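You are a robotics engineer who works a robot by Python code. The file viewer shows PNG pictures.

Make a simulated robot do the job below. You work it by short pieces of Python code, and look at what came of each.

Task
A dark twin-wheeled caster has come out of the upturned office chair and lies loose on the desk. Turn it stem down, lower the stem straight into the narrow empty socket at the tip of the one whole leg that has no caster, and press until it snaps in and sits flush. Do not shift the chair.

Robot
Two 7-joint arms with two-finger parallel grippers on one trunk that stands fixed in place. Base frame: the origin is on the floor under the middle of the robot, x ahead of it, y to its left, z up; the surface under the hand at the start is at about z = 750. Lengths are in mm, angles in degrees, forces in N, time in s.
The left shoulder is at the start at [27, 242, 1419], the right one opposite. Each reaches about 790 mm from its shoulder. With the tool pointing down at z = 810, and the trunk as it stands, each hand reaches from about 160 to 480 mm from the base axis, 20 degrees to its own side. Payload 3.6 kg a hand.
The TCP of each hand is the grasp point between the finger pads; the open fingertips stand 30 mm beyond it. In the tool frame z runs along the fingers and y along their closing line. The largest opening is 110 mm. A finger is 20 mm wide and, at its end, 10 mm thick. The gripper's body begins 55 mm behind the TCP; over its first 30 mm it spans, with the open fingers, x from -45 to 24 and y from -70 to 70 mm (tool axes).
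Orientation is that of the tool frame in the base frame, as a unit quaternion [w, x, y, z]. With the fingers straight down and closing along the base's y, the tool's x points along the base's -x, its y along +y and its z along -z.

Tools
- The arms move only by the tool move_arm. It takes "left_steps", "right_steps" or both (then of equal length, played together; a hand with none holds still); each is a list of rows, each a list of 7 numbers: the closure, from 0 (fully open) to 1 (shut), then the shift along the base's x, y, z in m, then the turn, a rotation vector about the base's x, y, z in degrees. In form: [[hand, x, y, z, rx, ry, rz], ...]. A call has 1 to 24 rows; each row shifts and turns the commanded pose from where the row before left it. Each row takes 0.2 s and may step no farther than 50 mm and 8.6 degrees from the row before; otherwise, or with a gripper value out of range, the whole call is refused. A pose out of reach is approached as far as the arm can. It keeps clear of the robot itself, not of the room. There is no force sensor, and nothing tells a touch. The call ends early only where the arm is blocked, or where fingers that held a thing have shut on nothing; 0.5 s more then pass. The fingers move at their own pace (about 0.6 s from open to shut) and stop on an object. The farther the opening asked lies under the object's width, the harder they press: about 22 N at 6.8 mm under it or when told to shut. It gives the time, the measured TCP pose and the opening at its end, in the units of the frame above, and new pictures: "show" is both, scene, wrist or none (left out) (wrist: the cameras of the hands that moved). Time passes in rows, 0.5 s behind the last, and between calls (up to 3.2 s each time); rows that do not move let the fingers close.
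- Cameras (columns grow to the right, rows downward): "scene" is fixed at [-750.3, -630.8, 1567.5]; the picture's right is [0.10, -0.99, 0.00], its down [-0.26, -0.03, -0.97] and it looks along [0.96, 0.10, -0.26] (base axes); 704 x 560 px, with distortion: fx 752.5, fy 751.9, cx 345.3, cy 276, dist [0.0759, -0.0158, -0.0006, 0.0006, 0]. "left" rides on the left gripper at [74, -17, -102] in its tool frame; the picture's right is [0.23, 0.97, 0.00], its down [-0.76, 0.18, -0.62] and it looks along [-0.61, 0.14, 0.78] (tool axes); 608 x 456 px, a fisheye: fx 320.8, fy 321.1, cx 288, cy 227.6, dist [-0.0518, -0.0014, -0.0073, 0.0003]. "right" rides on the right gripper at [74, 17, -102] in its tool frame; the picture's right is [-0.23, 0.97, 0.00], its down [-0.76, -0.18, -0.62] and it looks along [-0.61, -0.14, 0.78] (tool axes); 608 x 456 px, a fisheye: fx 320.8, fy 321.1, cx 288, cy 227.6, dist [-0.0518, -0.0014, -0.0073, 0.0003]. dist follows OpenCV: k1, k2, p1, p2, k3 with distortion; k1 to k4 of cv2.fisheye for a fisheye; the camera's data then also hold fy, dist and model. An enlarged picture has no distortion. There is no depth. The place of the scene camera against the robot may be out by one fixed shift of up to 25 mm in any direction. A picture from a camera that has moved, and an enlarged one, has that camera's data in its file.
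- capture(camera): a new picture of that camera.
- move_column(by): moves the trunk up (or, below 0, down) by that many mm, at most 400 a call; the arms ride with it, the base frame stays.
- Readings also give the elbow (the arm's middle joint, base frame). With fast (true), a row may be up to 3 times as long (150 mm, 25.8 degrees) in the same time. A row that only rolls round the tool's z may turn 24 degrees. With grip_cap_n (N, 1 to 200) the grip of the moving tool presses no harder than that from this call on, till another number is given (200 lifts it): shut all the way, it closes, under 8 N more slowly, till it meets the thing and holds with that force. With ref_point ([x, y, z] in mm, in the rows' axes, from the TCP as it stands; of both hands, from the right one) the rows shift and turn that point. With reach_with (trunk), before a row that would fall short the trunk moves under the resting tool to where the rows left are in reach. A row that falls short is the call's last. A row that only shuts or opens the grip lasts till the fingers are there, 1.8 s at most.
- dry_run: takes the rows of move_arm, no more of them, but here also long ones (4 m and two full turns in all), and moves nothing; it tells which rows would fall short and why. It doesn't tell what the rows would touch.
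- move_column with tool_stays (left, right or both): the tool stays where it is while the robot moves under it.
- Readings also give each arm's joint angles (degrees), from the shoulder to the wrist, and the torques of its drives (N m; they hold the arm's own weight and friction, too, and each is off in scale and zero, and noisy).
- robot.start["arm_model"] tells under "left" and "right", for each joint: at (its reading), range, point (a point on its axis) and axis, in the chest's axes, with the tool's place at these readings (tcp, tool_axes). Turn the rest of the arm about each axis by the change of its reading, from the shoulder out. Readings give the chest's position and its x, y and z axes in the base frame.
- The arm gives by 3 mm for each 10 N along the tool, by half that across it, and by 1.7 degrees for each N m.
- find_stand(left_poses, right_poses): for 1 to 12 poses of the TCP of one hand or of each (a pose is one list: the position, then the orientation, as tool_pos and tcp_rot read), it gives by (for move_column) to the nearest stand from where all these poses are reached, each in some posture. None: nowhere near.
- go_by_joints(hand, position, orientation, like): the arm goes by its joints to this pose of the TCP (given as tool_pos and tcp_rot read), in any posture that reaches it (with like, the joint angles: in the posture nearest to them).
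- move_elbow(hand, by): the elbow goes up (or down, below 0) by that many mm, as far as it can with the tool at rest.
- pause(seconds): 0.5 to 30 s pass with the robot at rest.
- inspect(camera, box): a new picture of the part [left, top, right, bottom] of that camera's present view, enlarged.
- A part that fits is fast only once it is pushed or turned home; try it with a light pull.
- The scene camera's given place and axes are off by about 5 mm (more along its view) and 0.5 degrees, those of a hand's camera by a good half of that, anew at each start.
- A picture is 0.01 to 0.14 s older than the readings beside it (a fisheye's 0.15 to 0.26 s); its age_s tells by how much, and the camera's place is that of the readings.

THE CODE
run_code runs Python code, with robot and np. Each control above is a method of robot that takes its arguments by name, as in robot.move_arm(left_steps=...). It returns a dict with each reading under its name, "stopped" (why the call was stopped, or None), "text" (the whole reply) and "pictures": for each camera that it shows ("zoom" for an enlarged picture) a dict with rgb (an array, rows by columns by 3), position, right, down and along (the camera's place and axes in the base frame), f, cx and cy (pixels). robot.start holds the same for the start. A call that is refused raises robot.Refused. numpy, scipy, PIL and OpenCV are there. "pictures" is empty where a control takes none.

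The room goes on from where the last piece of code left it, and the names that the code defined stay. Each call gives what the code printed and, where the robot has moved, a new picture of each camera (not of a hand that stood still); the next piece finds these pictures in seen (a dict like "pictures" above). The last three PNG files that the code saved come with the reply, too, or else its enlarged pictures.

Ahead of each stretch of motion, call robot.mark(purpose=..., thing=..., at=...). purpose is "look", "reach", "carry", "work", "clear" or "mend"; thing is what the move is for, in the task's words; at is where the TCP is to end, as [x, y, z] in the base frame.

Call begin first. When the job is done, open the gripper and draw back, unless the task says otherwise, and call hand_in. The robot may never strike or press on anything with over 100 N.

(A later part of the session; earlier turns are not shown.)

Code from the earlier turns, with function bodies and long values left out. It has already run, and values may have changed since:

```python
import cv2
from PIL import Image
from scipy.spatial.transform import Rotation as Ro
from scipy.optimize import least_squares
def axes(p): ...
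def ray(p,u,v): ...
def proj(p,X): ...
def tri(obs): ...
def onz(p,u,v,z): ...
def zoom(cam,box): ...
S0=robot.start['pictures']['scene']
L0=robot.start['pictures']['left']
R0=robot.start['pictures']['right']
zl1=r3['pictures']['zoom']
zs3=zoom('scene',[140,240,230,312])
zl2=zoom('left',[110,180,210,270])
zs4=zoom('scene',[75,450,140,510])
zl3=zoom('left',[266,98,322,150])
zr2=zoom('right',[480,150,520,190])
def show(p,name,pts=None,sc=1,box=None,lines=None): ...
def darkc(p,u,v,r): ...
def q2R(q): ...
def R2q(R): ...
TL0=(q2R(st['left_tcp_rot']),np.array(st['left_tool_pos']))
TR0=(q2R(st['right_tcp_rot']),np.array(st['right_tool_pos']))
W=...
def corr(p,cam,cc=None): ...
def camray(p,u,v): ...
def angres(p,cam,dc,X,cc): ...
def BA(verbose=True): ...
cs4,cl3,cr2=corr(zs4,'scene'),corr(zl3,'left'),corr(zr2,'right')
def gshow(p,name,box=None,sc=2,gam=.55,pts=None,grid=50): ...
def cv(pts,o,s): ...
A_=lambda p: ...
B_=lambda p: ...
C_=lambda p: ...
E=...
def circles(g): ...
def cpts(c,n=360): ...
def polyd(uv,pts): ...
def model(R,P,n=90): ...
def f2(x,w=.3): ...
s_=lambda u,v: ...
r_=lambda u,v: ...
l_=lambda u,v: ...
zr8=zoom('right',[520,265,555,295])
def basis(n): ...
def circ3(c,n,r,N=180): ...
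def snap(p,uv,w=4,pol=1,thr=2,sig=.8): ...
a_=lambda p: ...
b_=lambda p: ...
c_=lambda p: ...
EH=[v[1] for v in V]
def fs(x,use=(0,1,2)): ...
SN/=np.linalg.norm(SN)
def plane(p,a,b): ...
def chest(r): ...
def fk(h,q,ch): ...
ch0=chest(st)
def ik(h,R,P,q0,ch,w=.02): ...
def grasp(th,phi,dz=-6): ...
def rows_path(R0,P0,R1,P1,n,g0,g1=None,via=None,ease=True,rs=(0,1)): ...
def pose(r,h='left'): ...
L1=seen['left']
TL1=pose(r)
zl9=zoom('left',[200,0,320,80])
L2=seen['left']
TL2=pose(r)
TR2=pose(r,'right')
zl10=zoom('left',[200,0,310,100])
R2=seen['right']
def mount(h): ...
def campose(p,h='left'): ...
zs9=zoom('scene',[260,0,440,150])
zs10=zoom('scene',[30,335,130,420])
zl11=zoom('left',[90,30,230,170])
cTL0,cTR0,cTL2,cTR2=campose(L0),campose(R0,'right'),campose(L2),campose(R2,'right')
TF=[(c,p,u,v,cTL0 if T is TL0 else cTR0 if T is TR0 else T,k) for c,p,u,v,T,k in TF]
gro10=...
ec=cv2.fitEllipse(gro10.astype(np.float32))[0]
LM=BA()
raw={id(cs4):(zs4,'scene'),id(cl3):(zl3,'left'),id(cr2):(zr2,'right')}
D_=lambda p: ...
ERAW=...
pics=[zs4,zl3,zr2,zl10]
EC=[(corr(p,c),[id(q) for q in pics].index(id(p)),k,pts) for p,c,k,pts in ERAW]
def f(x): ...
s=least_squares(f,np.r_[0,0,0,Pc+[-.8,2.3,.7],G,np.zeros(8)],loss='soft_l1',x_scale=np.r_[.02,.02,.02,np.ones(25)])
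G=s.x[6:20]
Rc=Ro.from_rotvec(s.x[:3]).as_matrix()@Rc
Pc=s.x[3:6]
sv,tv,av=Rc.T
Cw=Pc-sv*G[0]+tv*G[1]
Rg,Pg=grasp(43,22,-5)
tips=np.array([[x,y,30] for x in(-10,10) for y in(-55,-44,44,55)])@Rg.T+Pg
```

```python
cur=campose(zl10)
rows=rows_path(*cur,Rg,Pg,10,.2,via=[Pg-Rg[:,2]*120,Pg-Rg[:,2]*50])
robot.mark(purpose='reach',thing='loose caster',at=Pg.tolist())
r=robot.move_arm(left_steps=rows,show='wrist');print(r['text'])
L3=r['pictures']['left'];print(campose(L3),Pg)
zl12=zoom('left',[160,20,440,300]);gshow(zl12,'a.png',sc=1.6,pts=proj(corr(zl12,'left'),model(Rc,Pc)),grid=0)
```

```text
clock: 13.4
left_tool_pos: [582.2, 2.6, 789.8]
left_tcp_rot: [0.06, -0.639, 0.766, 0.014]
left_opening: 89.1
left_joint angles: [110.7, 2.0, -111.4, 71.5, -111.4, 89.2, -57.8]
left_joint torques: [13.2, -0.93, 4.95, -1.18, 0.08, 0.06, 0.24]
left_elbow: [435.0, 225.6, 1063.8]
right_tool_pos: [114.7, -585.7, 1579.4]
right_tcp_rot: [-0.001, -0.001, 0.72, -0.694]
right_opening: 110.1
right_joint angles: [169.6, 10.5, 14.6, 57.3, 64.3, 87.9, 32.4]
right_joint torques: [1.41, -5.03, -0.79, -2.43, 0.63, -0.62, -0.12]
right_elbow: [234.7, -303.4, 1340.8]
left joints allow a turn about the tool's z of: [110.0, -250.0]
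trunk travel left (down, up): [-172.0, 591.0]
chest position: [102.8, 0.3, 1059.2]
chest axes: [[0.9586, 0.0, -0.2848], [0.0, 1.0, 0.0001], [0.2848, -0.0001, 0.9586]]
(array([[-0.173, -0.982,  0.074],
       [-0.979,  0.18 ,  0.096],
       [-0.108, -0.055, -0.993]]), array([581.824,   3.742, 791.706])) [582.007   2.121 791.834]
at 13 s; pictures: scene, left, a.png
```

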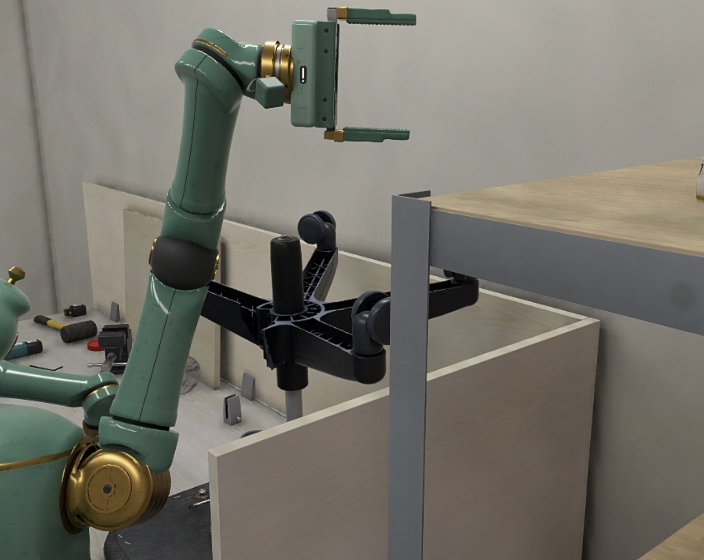

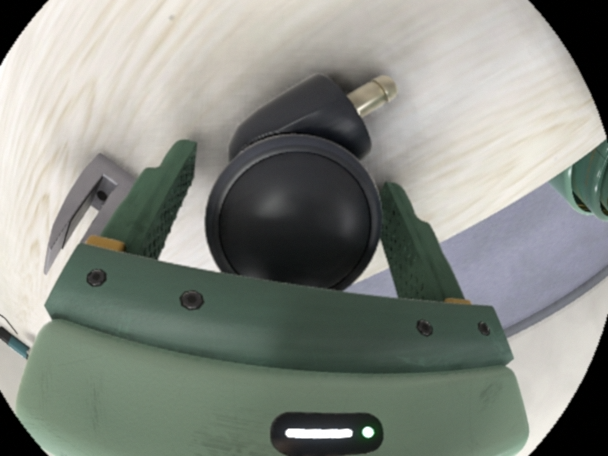

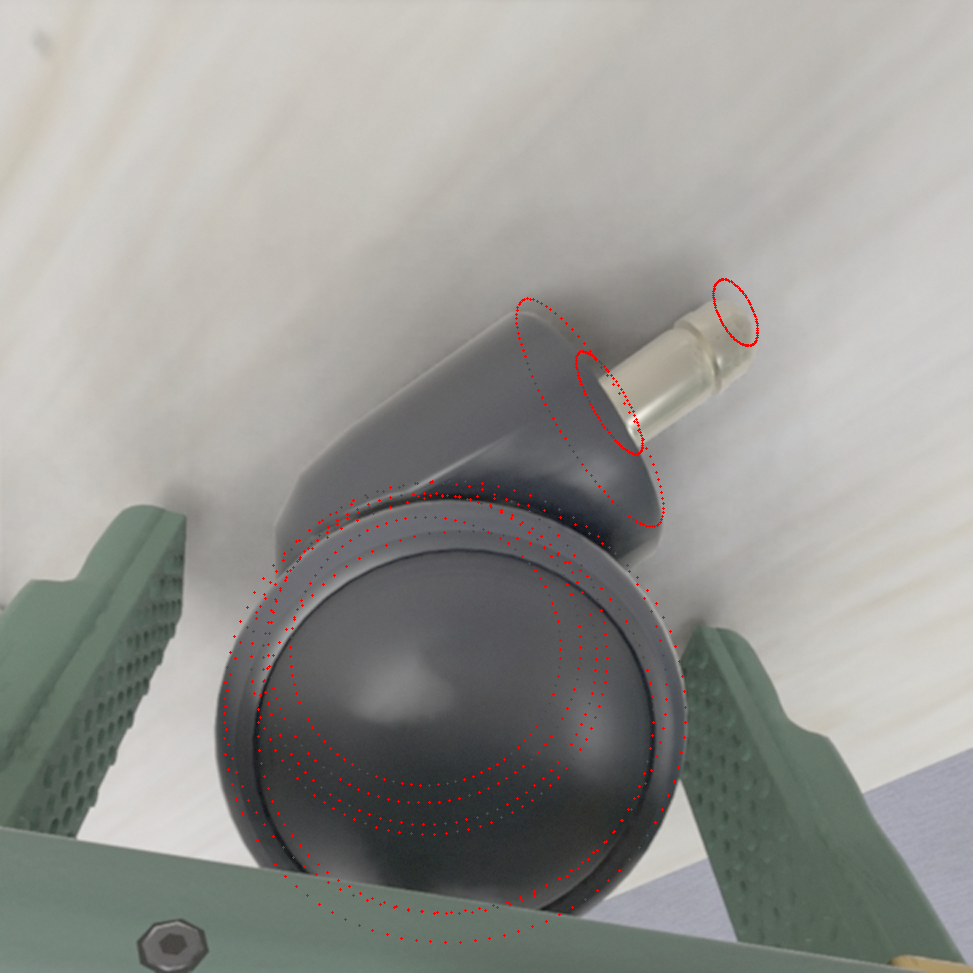

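```python
def toolcam(p,h='left'):
    R,P=campose(p,h);q=corr(p,h);q['position']=R.T@(q['position']-P)
    for k in ('right','down','along'): q[k]=R.T@q[k]
    return q
Rt,Pt=campose(zl12);tc=toolcam(zl12);Rct=Rt.T@Rc;Pct=Rt.T@(Pc-Pt)
gr=D_([(256,750),(270,665),(320,598),(390,558),(470,548),(550,566),(615,620),(650,700),(650,790),(615,858),(560,903),(275,830)])
def f(x):
    R=Ro.from_rotvec(x[:3]).as_matrix()@Rct;C=circles(G);P=x[3:6]
    r=list(polyd(proj(tc,cpts(C['groove'])@R.T+P),gr))
    ax=proj(tc,np.array([[0,0,0],[40,0,0]])@R.T+P);r+=list(3*polyd(ax,D_([(620,408),(697,360)])))
    r+=list(polyd(proj(tc,cpts(C['barrel'])@R.T+P),D_([(550,323),(598,375),(642,443),(660,510)])))
    return np.r_[r,x[:3]*60]
s=least_squares(f,np.r_[0,0,0,Pct]);R_=Ro.from_rotvec(s.x[:3]).as_matrix()@Rct;P_=s.x[3:6]
print(np.degrees(s.x[:3]),P_-Pct,'wheel centre in tool',R_@[-G[0],G[1],0]+P_,R_,np.std(s.fun))
for uv in D_([(277,570),(275,535),(300,478),(355,425),(515,315)]):
    o,d=ray(tc,*uv);X=o+d*((P_-o)@R_[:,2])/(d@R_[:,2]);print(X,R_.T@(X-P_))
```

```text
[ 0.583 -1.075  0.847] [-1.421  0.105 -2.375] wheel centre in tool [ 0.624 -0.783  1.495] [[ 0.663 -0.64  -0.389]
 [ 0.69   0.723 -0.015]
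 [ 0.291 -0.259  0.921]] 1.9640373250327545
[ 14.649 -27.308   6.99 ] [-46.671  -9.534  -0.   ]
[ 18.969 -28.34    8.796] [-43.997 -13.513   0.   ]
[ 26.526 -26.228  12.02 ] [-36.594 -17.655   0.   ]
[ 34.194 -20.137  15.354] [-26.339 -19.019   0.   ]
[50.905 -1.856 22.699] [ -0.512 -18.389   0.   ]
at 13 s; pictures: none, as the robot has not moved
```

```python
robot.mark(purpose='reach',thing='loose caster',at=Pg.tolist())
r=robot.move_arm(left_steps=[[1,0,0,0,0,0,0]],show='wrist');print(r['text'])
zl13=zoom('left',[160,20,440,300]);gshow(zl13,'a.png',sc=1.6,pts=proj(toolcam(zl13),model(R_,P_)),grid=0)
SK=LM['socket'].copy()
def ins(alpha,Rct,Pct,gap):
    s=-SN;a=np.array([np.cos(np.radians(alpha)),np.sin(np.radians(alpha)),0]);a-=s*(a@s);a/=np.linalg.norm(a)
    R=np.c_[s,np.cross(a,s),a]@Rct.T;return R,SK+SN*gap-R@(Pct+Rct[:,0]*G[13])
cur=campose(zl13)
for al in (-20,-35,-50,-65):
    Ri,Pi=ins(al,R_,P_,12);q=np.array(r['left_joint angles']);Pm=np.array([540,-30,990.])
    rows=rows_path(*cur,Ri,Pm,24,1,via=[cur[1]+[0,0,130]],rs=(.1,1));R,P=cur[0].copy(),cur[1].copy();e=0
    for w in rows:
        R=Ro.from_rotvec(np.radians(w[4:])).as_matrix()@R;P=P+np.array(w[1:4])*1000;q,e1=ik('left',R,P,q,chest(r));e=max(e,e1)
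    q2,e2=ik('left',Ri,Pi,q,ch0)
    print(al,Pi,Ri[:,2],q.round(0),round(e,1),q2.round(0),round(e2,1),max(np.linalg.norm(w[4:]) for w in rows),robot.dry_run(left_steps=rows)['text'])
```

```text
clock: 14.8
left_tool_pos: [580.9, 1.7, 789.6]
left_tcp_rot: [0.062, -0.639, 0.766, 0.013]
left_opening: 67.1
left_joint angles: [110.8, 2.0, -111.5, 72.0, -111.7, 89.1, -57.2]
left_joint torques: [14.45, -0.53, 6.09, -2.04, 0.05, 0.1, 0.19]
left_elbow: [433.2, 225.8, 1066.7]
right_tool_pos: [115.1, -585.8, 1579.3]
right_tcp_rot: [-0.001, -0.001, 0.72, -0.694]
right_opening: 110.1
right_joint angles: [169.6, 10.5, 14.6, 57.3, 64.3, 87.9, 32.4]
right_joint torques: [1.72, -4.99, -0.73, -2.64, 0.58, -0.6, -0.11]
right_elbow: [234.7, -303.4, 1340.8]
left joints allow a turn about the tool's z of: [110.0, -250.0]
trunk travel left (down, up): [-172.0, 591.0]
chest position: [103.0, 0.2, 1059.1]
chest axes: [[0.9585, 0.0, -0.285], [0.0, 1.0, 0.0001], [0.285, -0.0001, 0.9585]]
-20 [ 549.537 -142.243 1316.28 ] [ 0.782 -0.566 -0.26 ] [ 124.   29. -101.  124. -164.   61.  -63.] 51.2 [ 112.   -3. -120.   85. -164.   43.  -38.] 37.2 6.554665521268415 left hand would fall short: row 18, 19, 20, 21, 22, 23 (row 18: joint 5 at its end (1 is at the shoulder); short by 3.0 mm and 2.0 degrees; another posture of the arm reaches the last pose; with reach_with the robot looks for a place from which the rows are in reach)
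-35 [ 554.633 -144.555 1316.441] [ 0.611 -0.748 -0.258] [  76.   29.  -59.  125. -164.   61. -112.] 10.7 [  66.    6.  -66.   85. -160.   42. -114.] 0.0 7.281454320208545 left hand would fall short: row 19, 20, 21, 23 (row 19: joint 5 at its end (1 is at the shoulder); short by 5.0 mm and 4.0 degrees; another posture of the arm reaches the last pose; with reach_with the robot looks for a place from which the rows are in reach)
-50 [ 558.956 -148.108 1316.625] [ 0.399 -0.88  -0.258] [ 115.   38. -103.  118. -159.   17.  -68.] 0.0 [  96.    8. -108.   76. -153.   -0.  -62.] 0.0 8.057874672762477 every row is in reach
-65 [ 562.211 -152.661 1316.819] [ 0.16  -0.952 -0.26 ] [ 131.   31. -124.  108. -123.  -18.  -82.] 0.0 [ 104.   -2. -130.   59. -124.  -37.  -58.] 0.0 8.869395948686092 every row is in reach
at 15 s; pictures: scene, left, a.png
```

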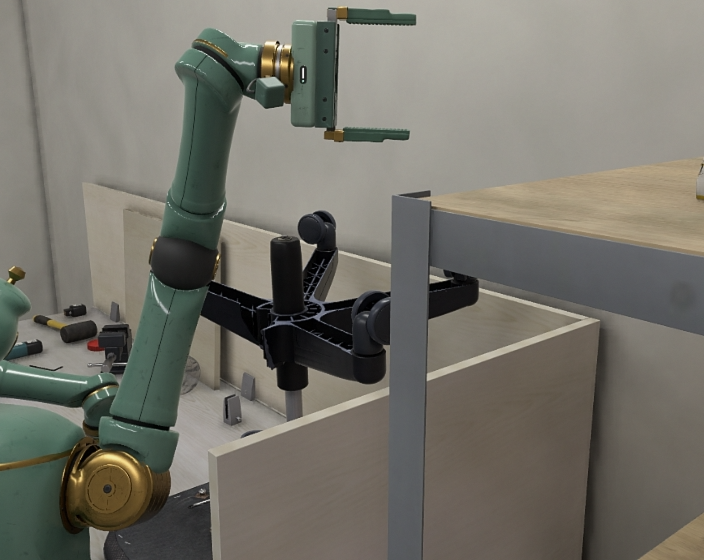

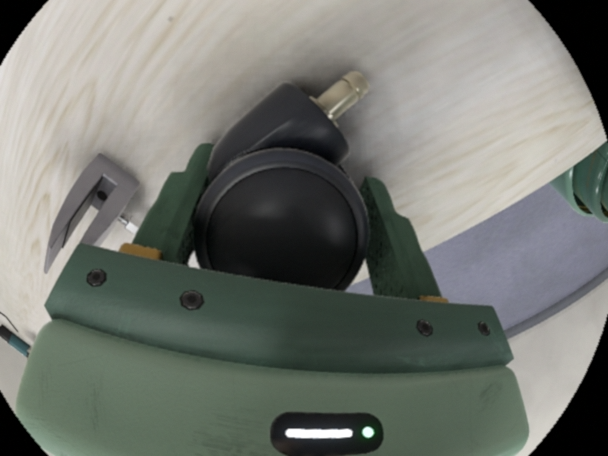

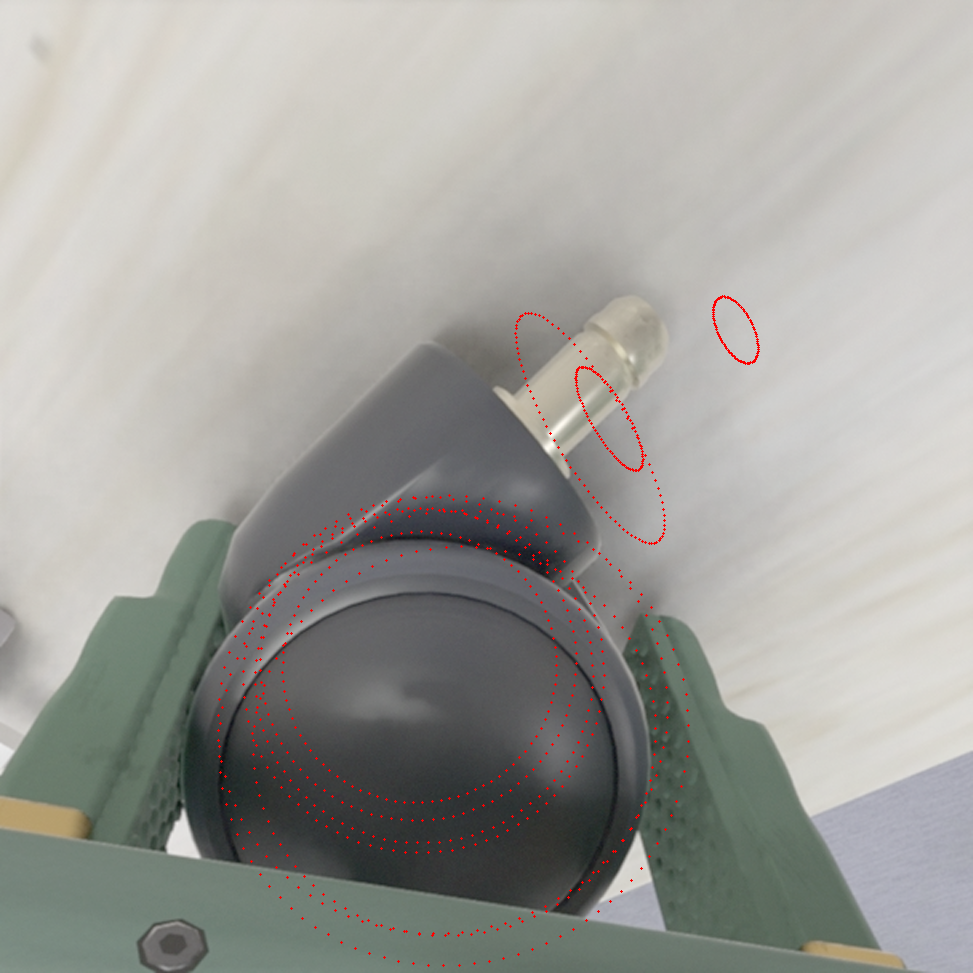

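```python
zl14=zoom('left',[265,55,385,175]);gshow(zl14,'a.png',sc=1.8,gam=.7)
zl15=zoom('left',[180,110,400,310]);gshow(zl15,'b.png',sc=1.8)
print(campose(zl12),campose(zl14))
```

```text
(array([[-0.173, -0.982,  0.074],
       [-0.979,  0.18 ,  0.096],
       [-0.108, -0.055, -0.993]]), array([581.824,   3.742, 791.706])) (array([[-0.172, -0.982,  0.079],
       [-0.979,  0.18 ,  0.098],
       [-0.11 , -0.061, -0.992]]), array([580.669,   2.382, 790.855]))
at 15 s; pictures: a.png, b.png
```

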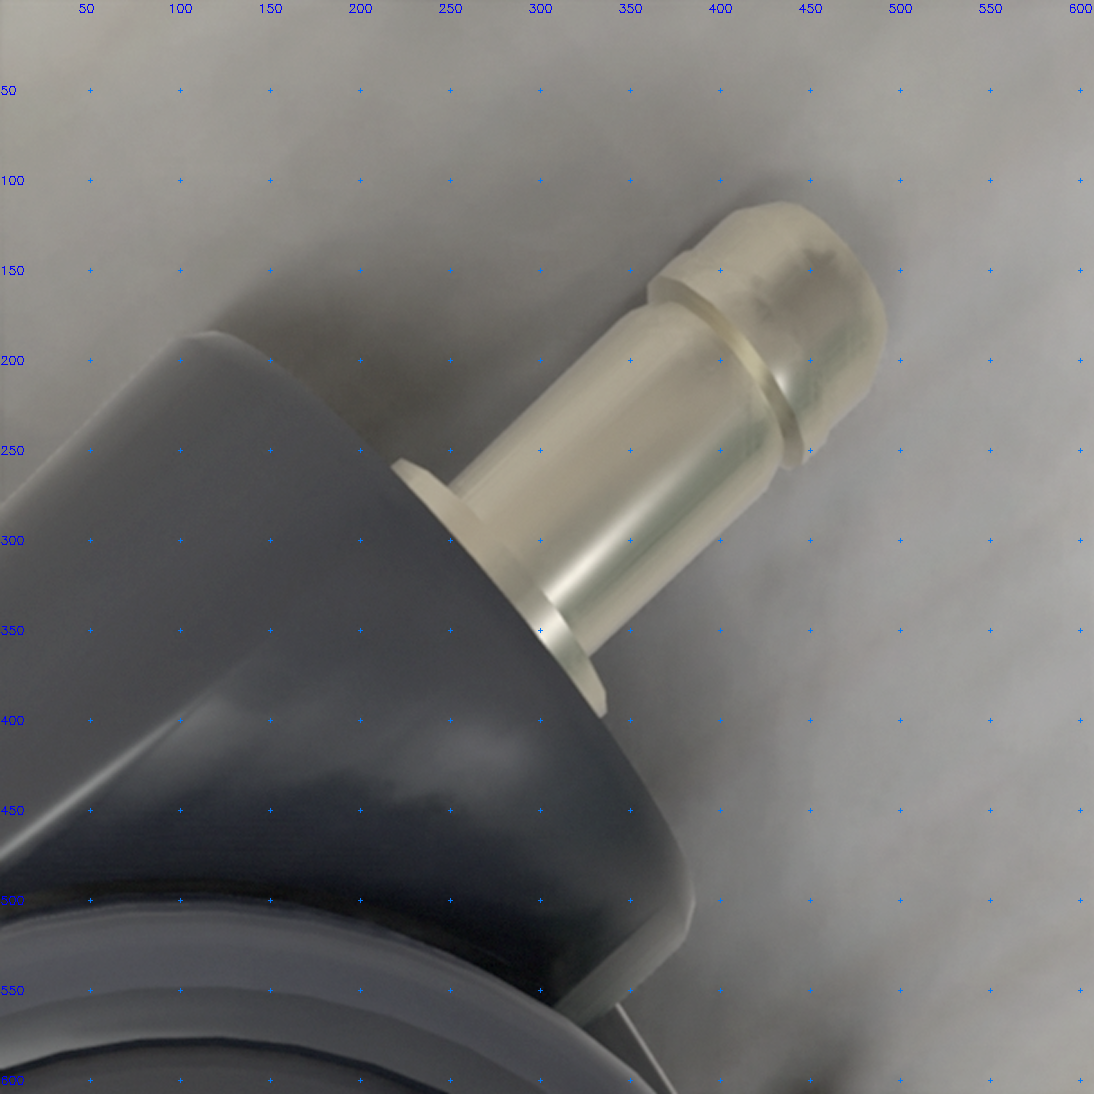

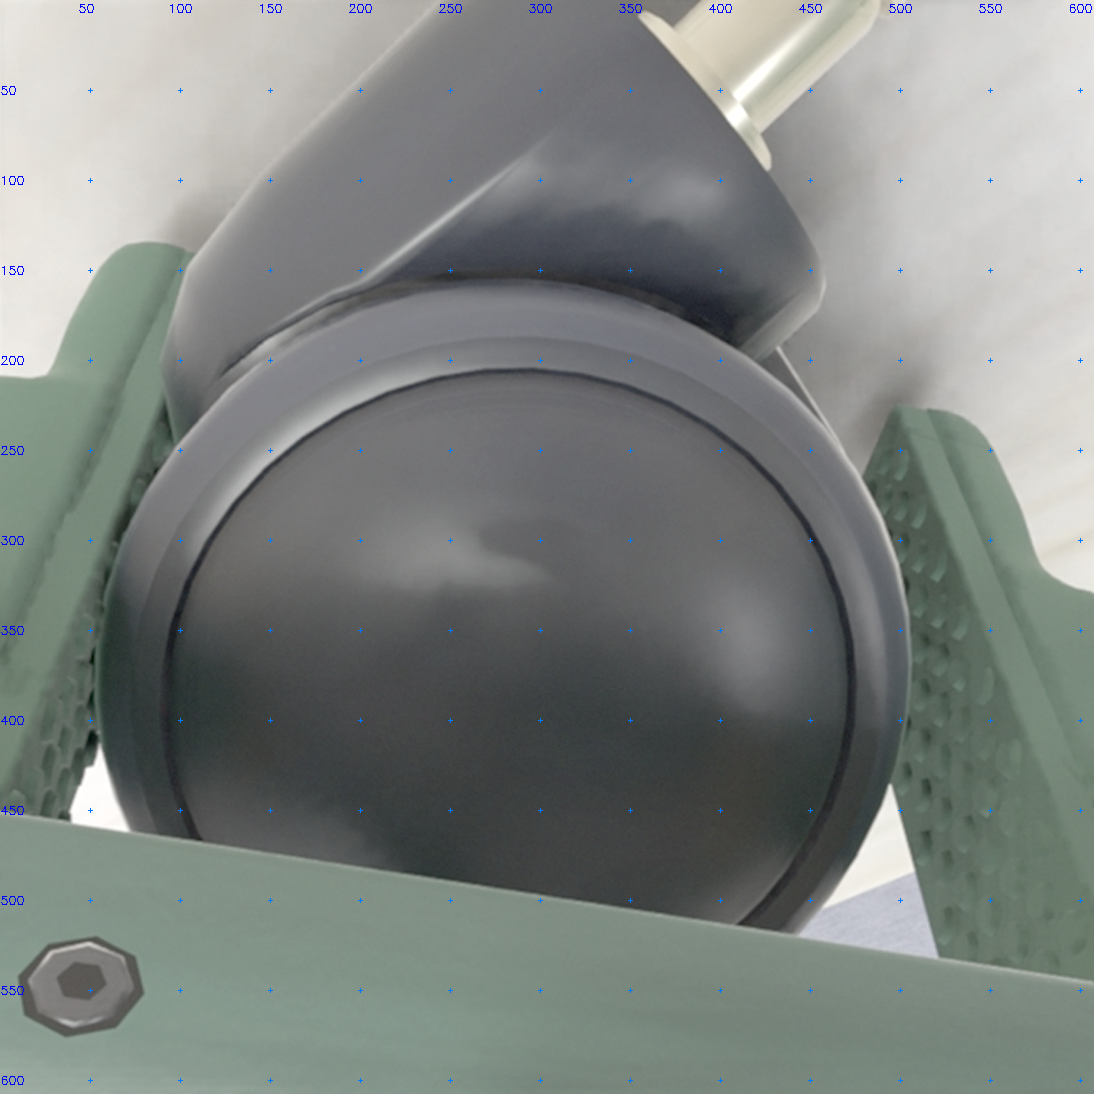

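```python
F_=lambda p:cv(p,0,1.8)
def linedist(p,pts,P,s):
    out=[]
    for uv in pts:
        o,d=ray(p,*uv);n=np.cross(d,s);out.append(abs((P-o)@n)/np.linalg.norm(n))
    return np.array(out)
t14,t15=toolcam(zl14),toolcam(zl15)
gr=F_([(165,700),(180,600),(240,490),(330,415),(430,378),(520,369),(620,382),(720,428),(800,520),(843,620),(852,700),(835,800),(790,880),(745,920),(200,838),(175,780)])
def f(x):
    R=Ro.from_rotvec(x[:3]).as_matrix()@R_;C=circles(G);P=x[3:6]
    r=list(polyd(proj(t15,cpts(C['groove'])@R.T+P),gr)/7)
    r+=list(2*(linedist(t14,F_([(455,480),(540,397),(620,320),(592,654),(680,572),(764,492)]),P,R[:,0])-x[6]))
    r+=list(polyd(proj(t14,cpts(C['barrel'])@R.T+P),F_([(260,348),(330,402),(450,527),(540,633),(640,768),(690,870)]))/20)
    r+=list(polyd(proj(t14,cpts(C['tip'])@R.T+P),F_([(810,212),(845,248),(875,290)]))/20)
    return np.array(r)
s=least_squares(f,np.r_[0,0,0,P_,5.5]);Rh=Ro.from_rotvec(s.x[:3]).as_matrix()@R_;Ph=s.x[3:6]
print(np.degrees(s.x[:3]),Ph,s.x[6],'wheel centre in tool',Rh@[-G[0],G[1],0]+Ph,'\n',Rh,s.fun)
for y in (-33.5,33.5):
    print([ (Rh.T@(np.array([x,y,z])-Ph)).round(1) for x in(-10,10) for z in (-15,0,30)])
print('lowest',(model(Rh,Ph)@campose(zl14)[0].T+campose(zl14)[1])[:,2].min())
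gshow(zl13,'a.png',sc=1.6,pts=proj(toolcam(zl13),model(Rh,Ph)),grid=0)
```

```text
[ -0.914   2.798 -10.913] [37.075  2.927 15.466] 5.259838538456232 wheel centre in tool [-4.234 -2.248  0.974] 
 [[ 0.795 -0.504 -0.338]
 [ 0.555  0.829  0.07 ]
 [ 0.245 -0.243  0.939]] [ 0.064  0.175  0.093  0.024  0.107  0.048 -0.271 -0.519  0.07   0.153
  0.094 -0.164 -0.172  0.281 -0.187 -0.214  0.191  0.014 -0.221 -0.186
  0.05   0.152  0.25   0.104  0.13   0.188  0.34   0.184  0.012  0.275
  0.092]
[array([-65.1,   0.9, -15.2]), array([-61.4,  -2.7,  -1.1]), array([-54.1, -10. ,  27. ]), array([-49.2,  -9.1, -22. ]), array([-45.5, -12.8,  -7.9]), array([-38.2, -20.1,  20.3])]
[array([-27.9,  56.5, -10.6]), array([-24.2,  52.8,   3.5]), array([-16.9,  45.5,  31.7]), array([-12. ,  46.4, -17.3]), array([-8.3, 42.7, -3.2]), array([-1. , 35.5, 24.9])]
lowest 754.6025269036376
at 15 s; pictures: a.png
```

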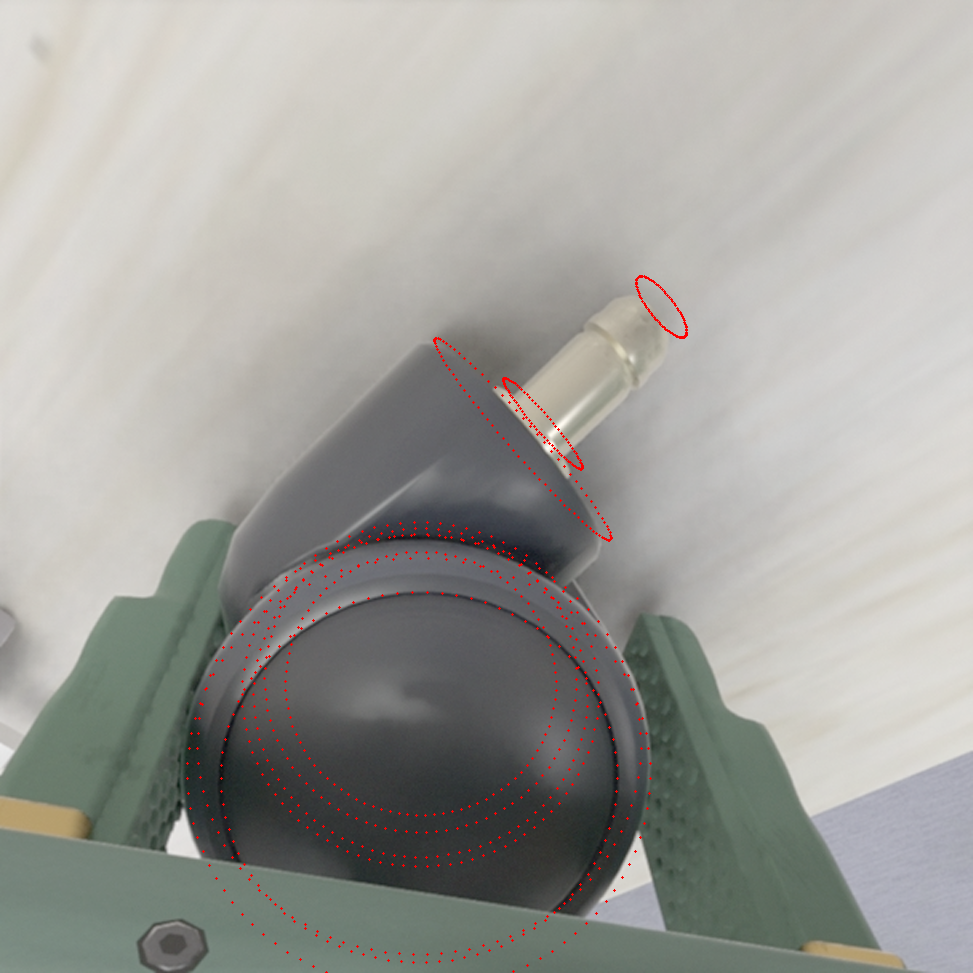

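```python
cur=campose(zl14)
robot.mark(purpose='carry',thing='caster',at=(cur[1]+[-3,0,40]).tolist())
r=robot.move_arm(left_steps=[[1,0,0,.008,0,0,0],[1,-.001,0,.016,0,0,0],[1,-.002,0,.016,0,0,0]],show='wrist');print(r['text'])
zl16=zoom('left',[265,55,385,175]);zl17=zoom('left',[180,110,400,310])
Image.fromarray(np.hstack([zl14['rgb'],zl16['rgb']])).save('a.png');Image.fromarray(np.hstack([zl15['rgb'],zl17['rgb']])).save('b.png')
```

```text
clock: 16.0
left_tool_pos: [580.0, 2.8, 832.5]
left_tcp_rot: [0.059, -0.639, 0.767, 0.013]
left_opening: 67.1
left_joint angles: [115.6, 3.0, -110.0, 74.1, -109.3, 92.8, -59.1]
left_joint torques: [14.27, -0.7, 5.37, -1.76, -0.02, 0.13, 0.24]
left_elbow: [432.4, 231.3, 1094.2]
right_tool_pos: [116.4, -585.9, 1579.8]
right_tcp_rot: [-0.001, -0.001, 0.72, -0.694]
right_opening: 110.1
right_joint angles: [169.6, 10.5, 14.6, 57.3, 64.3, 87.9, 32.4]
right_joint torques: [2.14, -4.91, -0.81, -2.95, 0.57, -0.62, -0.08]
right_elbow: [234.7, -303.4, 1340.8]
left joints allow a turn about the tool's z of: [110.0, -250.0]
trunk travel left (down, up): [-172.0, 591.0]
chest position: [103.1, 0.2, 1059.1]
chest axes: [[0.9585, 0.0001, -0.2852], [0.0, 1.0, 0.0002], [0.2852, -0.0002, 0.9585]]
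at 16 s; pictures: scene, left, a.png, b.png
```

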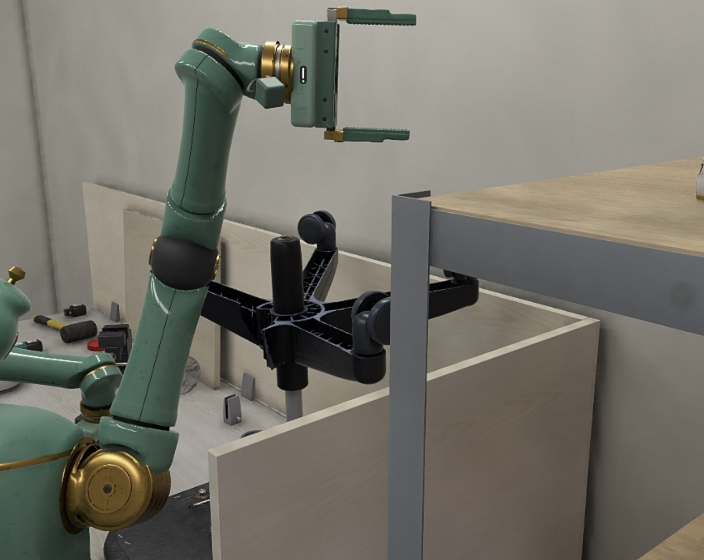

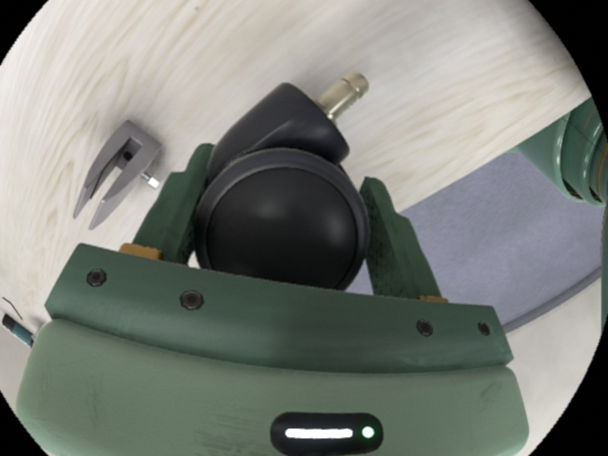

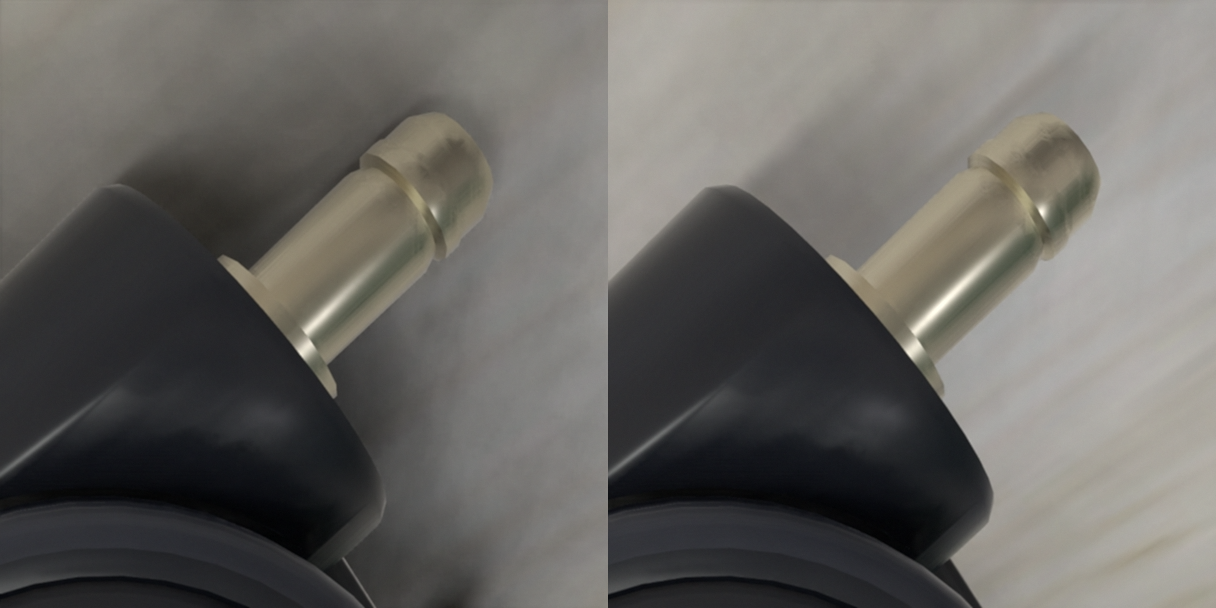

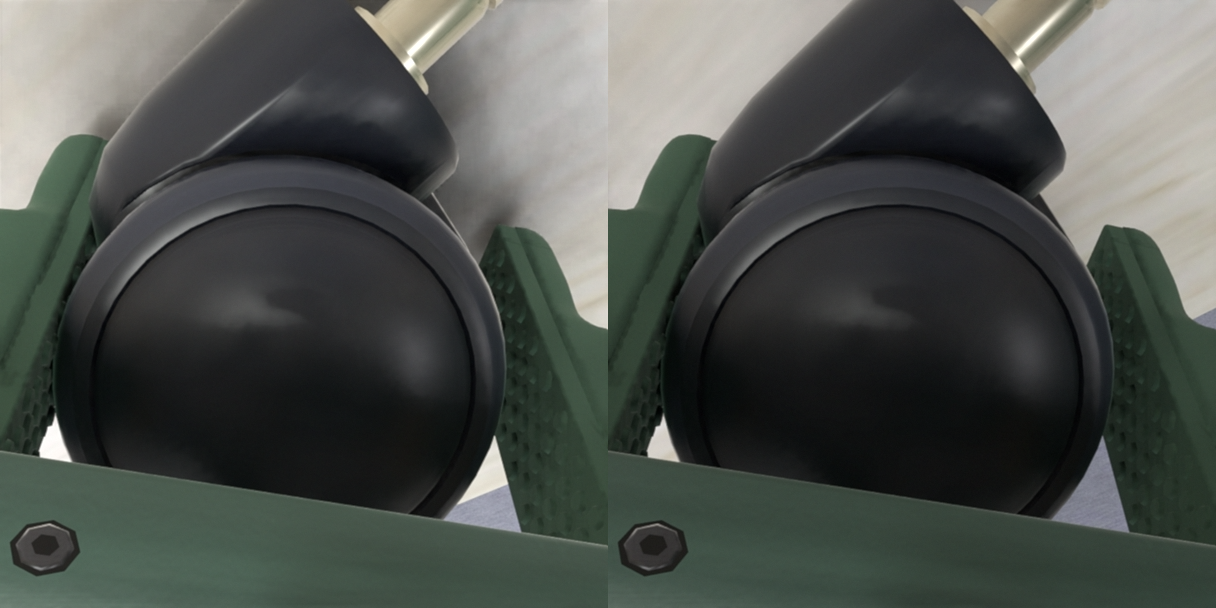

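```python
def near(p,X):
    d=np.linalg.norm(X[:-1]-p['position'],axis=1);n=len(d);k=d.argmin();return X[:-1][np.arange(k-n//4-5,k+n//4+6)%n]
def f(x):
    R=Ro.from_rotvec(x[:3]).as_matrix()@R_;g=G.copy();g[[0,1,13,3]]+=x[7:11];C=circles(g);P=x[3:6]
    r=list(polyd(proj(t15,cpts(C['groove'])@R.T+P),gr)/7)
    r+=list(2*(linedist(t14,F_([(455,480),(540,397),(620,320),(592,654),(680,572),(764,492)]),P,R[:,0])-x[6]))
    r+=list(polyd(proj(t14,near(t14,cpts(C['barrel'])@R.T+P)),F_([(260,348),(330,402),(450,527),(540,633),(640,768),(690,870)]))/20)
    r+=list(polyd(proj(t14,near(t14,cpts(C['tip'])@R.T+P)),F_([(810,212),(845,248),(875,290)]))/20)
    return np.r_[r,x[7:11]*.3]
s=least_squares(f,np.r_[np.radians([0,-4,-12]),Ph+[-2,0,4],5.5,0,0,0,0]);Rh=Ro.from_rotvec(s.x[:3]).as_matrix()@R_;Ph=s.x[3:6]
print(np.degrees(s.x[:3]),Ph,s.x[6:],'wheel centre in tool',Rh@[-G[0],G[1],0]+Ph,'\n',Rh,s.fun)
gshow(zl13,'a.png',sc=1.6,pts=proj(toolcam(zl13),model(Rh,Ph)),grid=0)
cur=campose(zl16)
def sim(rows,cur,q,ch):
    R,P=cur[0].copy(),cur[1].copy();e=0;Q=[];T=[]
    for w in rows:
        R=Ro.from_rotvec(np.radians(w[4:])).as_matrix()@R;P=P+np.array(w[1:4])*1000;q,e1=ik('left',R,P,q,ch);e=max(e,e1);Q.append(q);T.append((R,P))
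    return np.array(Q),e,T
for al in (-45,-55,-65,-75):
    Ri,Pi=ins(al,Rh,Ph,12);Pm=np.array([555,-50,1000.])
    rows=rows_path(*cur,Ri,Pm,24,1,via=[cur[1]+[0,0,90]],rs=(.03,1));Q,e,T=sim(rows,cur,np.array(r['left_joint angles']),chest(r))
    q2,e2=ik('left',Ri,Pi,Q[-1],ch0)
    print(al,Pi,Ri[:,2],Q[-1].round(0),round(e,1),q2.round(0),round(e2,1),max(np.linalg.norm(w[4:]) for w in rows),robot.dry_run(left_steps=rows)['text'])
```

```text
[ 0.933  0.682 -8.956] [35.581  2.512 17.266] [ 5.379 -0.078  0.674 -0.567  0.167] wheel centre in tool [-4.928 -3.589  0.988] 
 [[ 0.765 -0.522 -0.377]
 [ 0.574  0.819  0.03 ]
 [ 0.293 -0.239  0.926]] [ 0.05   0.002 -0.128 -0.103  0.123  0.184 -0.044 -0.278  0.221  0.164
  0.016 -0.286 -0.247  0.276  0.105 -0.057  0.009  0.028 -0.03  -0.052
  0.04   0.004 -0.052 -0.072  0.     0.001 -0.026  0.095  0.016  0.047
  0.018 -0.024  0.202 -0.17   0.05 ]
-45 [ 556.123 -146.432 1310.672] [ 0.491 -0.832 -0.259] [ 114.   33. -100.  117. -164.   28.  -75.] 0.0 [  92.   10. -102.   80. -162.   13.  -72.] 0.0 7.577655253731618 every row is in reach
-55 [ 558.794 -148.891 1310.794] [ 0.34  -0.904 -0.26 ] [ 120.   33. -106.  111. -152.    8.  -76.] 0.0 [  97.    7. -111.   72. -148.   -8.  -71.] 0.0 8.081062501123178 every row is in reach
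-65 [ 560.996 -151.777 1310.919] [ 0.18  -0.948 -0.261] [ 129.   29. -120.  104. -131.  -15.  -83.] 0.0 [ 102.    0. -125.   61. -130.  -33.  -68.] 0.0 8.595162733222487 every row is in reach
-75 [ 562.663 -155.002 1311.045] [ 0.014 -0.964 -0.264] [  92.   31.  -71.  106.  -90.   37. -172.] 43.8 [  80.   10.  -81.   79.  -90.   27. -172.] 86.5 9.11757190401808 every row is in reach
at 16 s; pictures: scene, a.png
```

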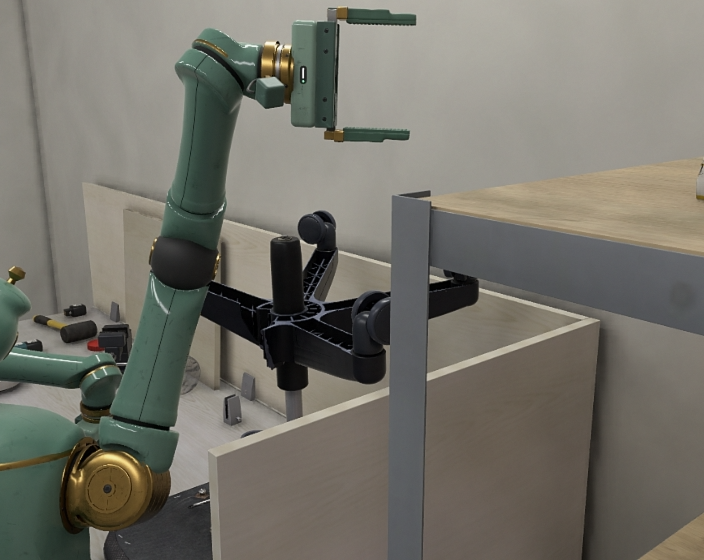

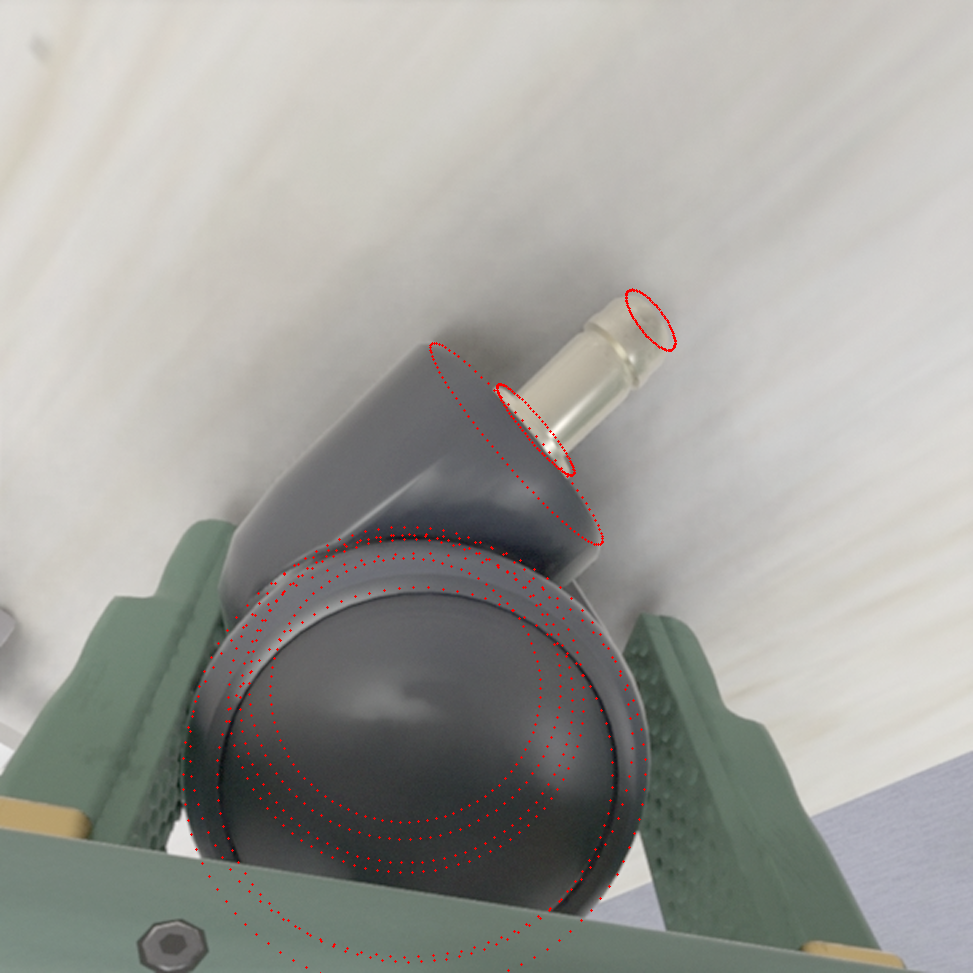

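```python
ch=chest(r);qL=np.array(r['left_joint angles']);qR=np.array(r['right_joint angles'])
for al in (-25,-35,-45,-55):
    Ri,Pi=ins(al,Rh,Ph,14)
    rows=rows_path(*cur,Ri,Pi,24,1,via=[cur[1]+[0,0,200],[545,0,1250],[545,-50,1360],Pi+[-3,25,35]],rs=(.03,.97));Q,e,T=sim(rows,cur,qL,ch)
    print(al,Pi,Ri[:,2],Q[-1].round(0),Q.min(0).round(0),Q.max(0).round(0),round(e,1),max(np.linalg.norm(w[4:]) for w in rows),max(np.linalg.norm(w[1:4]) for w in rows),robot.dry_run(left_steps=rows)['text'])
    if al==-45:
        for R,P in T: print((R@(Ph+Rh[:,0]*24)+P-SK).round(0),(R@[85,-17,-105]+P-SK).round(0))
cS=corr(S0,'scene');print(proj(cS,[SK,SK+[0,-25,0]]))
for d in (0,10,14,18):
    R,p=fk('right',qR+[0,d,0,0,0,0,0],ch);print(d,p[[3,5,7]].round(0).tolist(),proj(cS,p[[1,3]]).round(0).tolist())
```

```text
-25 [ 549.679 -143.02  1312.455] [ 0.743 -0.616 -0.261] [ 149.    5.  -84.   79. -121.   61. -103.] [ 118.    3. -109.   67. -121.   61. -107.] [ 159.    7.  -84.   83. -106.  102.  -60.] 0.0 6.826304209200952 0.04600001513222315 every row is in reach
-35 [ 553.03  -144.416 1312.558] [ 0.627 -0.735 -0.26 ] [ 143.    7.  -78.   78. -114.   55. -116.] [ 118.    3. -109.   68. -114.   55. -116.] [ 156.    9.  -78.   84. -106.  100.  -60.] 0.0 7.314046875406842 0.04599960655413587 every row is in reach
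-45 [ 556.087 -146.373 1312.671] [ 0.491 -0.832 -0.259] [ 137.    7.  -72.   74. -104.   53. -133.] [ 118.    3. -109.   69. -108.   53. -134.] [ 154.   11.  -72.   85. -103.   98.  -60.] 0.0 7.819495315020925 0.04600116937459653 every row is in reach
[  11.  120. -419.] [  29.   71. -292.]
[  10.  120. -396.] [  24.   71. -269.]
[   8.  121. -372.] [  16.   72. -244.]
[   6.  121. -343.] [   6.   73. -215.]
[   4.  122. -311.] [  -5.   75. -182.]
[   0.  122. -274.] [ -19.   77. -145.]
[  -4.  122. -233.] [ -34.   80. -106.]
[  -8.  120. -190.] [-50.  83. -65.]
[ -12.  117. -146.] [-67.  86. -25.]
[ -16.  112. -104.] [-83.  88.  13.]
[-19. 106. -65.] [-98.  91.  46.]
[-20.  97. -32.] [-110.   92.   72.]
[-21.  86.  -5.] [-119.   93.   90.]
[-20.  75.  14.] [-125.   93.  101.]
[-18.  62.  27.] [-127.   92.  104.]
[-16.  51.  34.] [-127.   91.  102.]
[-13.  40.  36.] [-126.   90.   96.]
[-10.  30.  36.] [-122.   89.   88.]
[-8. 22. 33.] [-118.   89.   79.]
[-5. 16. 29.] [-114.   89.   70.]
[-3. 11. 26.] [-110.   89.   61.]
[-2.  7. 22.] [-106.   90.   53.]
[-1.  3. 18.] [-104.   89.   47.]
[-0.  0. 14.] [-103.   86.   43.]
-55 [ 558.757 -148.832 1312.793] [ 0.34  -0.904 -0.26 ] [ 132.    5.  -66.   68.  -93.   56. -154.] [ 118.    3. -109.   67. -108.   56. -154.] [151.  12. -65.  85. -93.  97. -60.] 0.0 8.338968751159026 0.046004656482725656 every row is in reach
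[[163.518 269.21 ]
 [177.032 269.516]]
0 [[235.0, -305.0, 1339.0], [115.0, -394.0, 1587.0], [115.0, -584.0, 1580.0]] [[122.0, 488.0], [184.0, 259.0]]
10 [[228.0, -357.0, 1325.0], [100.0, -474.0, 1557.0], [85.0, -660.0, 1521.0]] [[122.0, 488.0], [221.0, 271.0]]
14 [[224.0, -377.0, 1317.0], [92.0, -504.0, 1541.0], [71.0, -687.0, 1494.0]] [[122.0, 488.0], [235.0, 278.0]]
18 [[219.0, -397.0, 1308.0], [83.0, -533.0, 1524.0], [57.0, -711.0, 1465.0]] [[122.0, 488.0], [248.0, 286.0]]
at 16 s; pictures: scene
```

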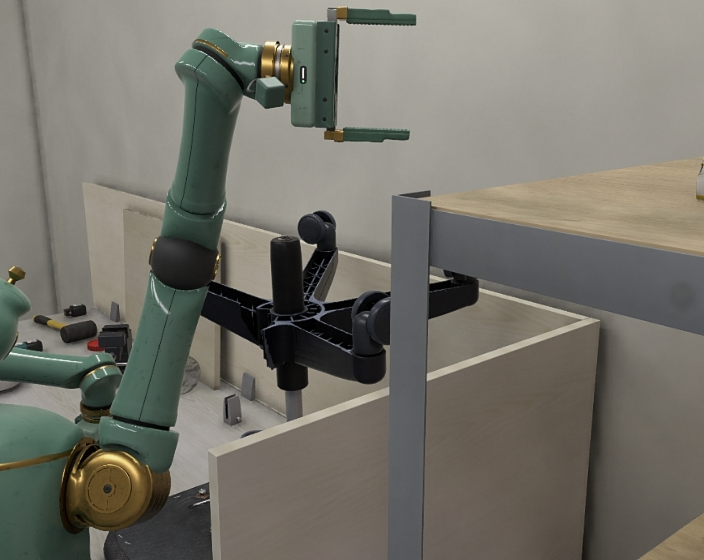

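```python
Ri,Pi=ins(-45,Rh,Ph,14)
Lrows=rows_path(*cur,Ri,Pi,24,1,via=[cur[1]+[0,0,200],[545,5,1250],[545,-45,1360],Pi+[-3,25,35]],rs=(.03,.97))
Ra,pa=fk('right',qR,ch);Rb,pb=fk('right',qR+[-1,14,0,0,0,0,0],ch)
Rrows=rows_path(Ra,pa[-1],Rb,pb[-1],24,0)
d=robot.dry_run(left_steps=Lrows,right_steps=Rrows);print(d['text'])
if d['text']=='every row is in reach':
    robot.mark(purpose='carry',thing='caster',at=Pi.tolist())
    r=robot.move_arm(left_steps=Lrows,right_steps=Rrows,show='both');print(r['text'])
    print(campose(r['pictures']['left']),Pi)
    zs20=zoom('scene',[110,195,220,290]);zl20=zoom('left',[290,0,450,150])
```

```text
every row is in reach
clock: 21.9
left_tool_pos: [556.9, -146.5, 1312.8]
left_tcp_rot: [0.406, 0.157, 0.778, -0.454]
left_opening: 67.1
left_joint angles: [137.6, 7.4, -72.9, 74.3, -102.4, 52.4, -133.4]
left_joint torques: [11.6, 1.65, 5.64, -2.69, -0.12, -0.73, 0.21]
left_elbow: [384.4, 249.3, 1222.5]
right_tool_pos: [77.9, -686.8, 1493.5]
right_tcp_rot: [-0.047, 0.034, 0.79, -0.611]
right_opening: 110.1
right_joint angles: [169.3, 22.8, 17.7, 57.4, 61.8, 85.4, 33.5]
right_joint torques: [1.18, -8.12, -1.86, -2.59, 0.61, -0.7, -0.14]
right_elbow: [227.7, -371.6, 1321.7]
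left joints allow a turn about the tool's z of: [40.0, -330.0]
right joints allow a turn about the tool's z of: [140.0, -200.0]
trunk travel left (down, up): [-172.0, 591.0]
chest position: [102.8, 0.2, 1059.1]
chest axes: [[0.9586, 0.0001, -0.2849], [0.0, 1.0, 0.0002], [0.2849, -0.0002, 0.9586]]
(array([[-0.621,  0.612,  0.489],
       [-0.124,  0.539, -0.833],
       [-0.774, -0.578, -0.259]]), array([ 554.879, -145.272, 1312.725])) [ 556.087 -146.373 1312.671]
at 22 s; pictures: scene, right, left, 153_zoom.png, 154_zoom.png
```

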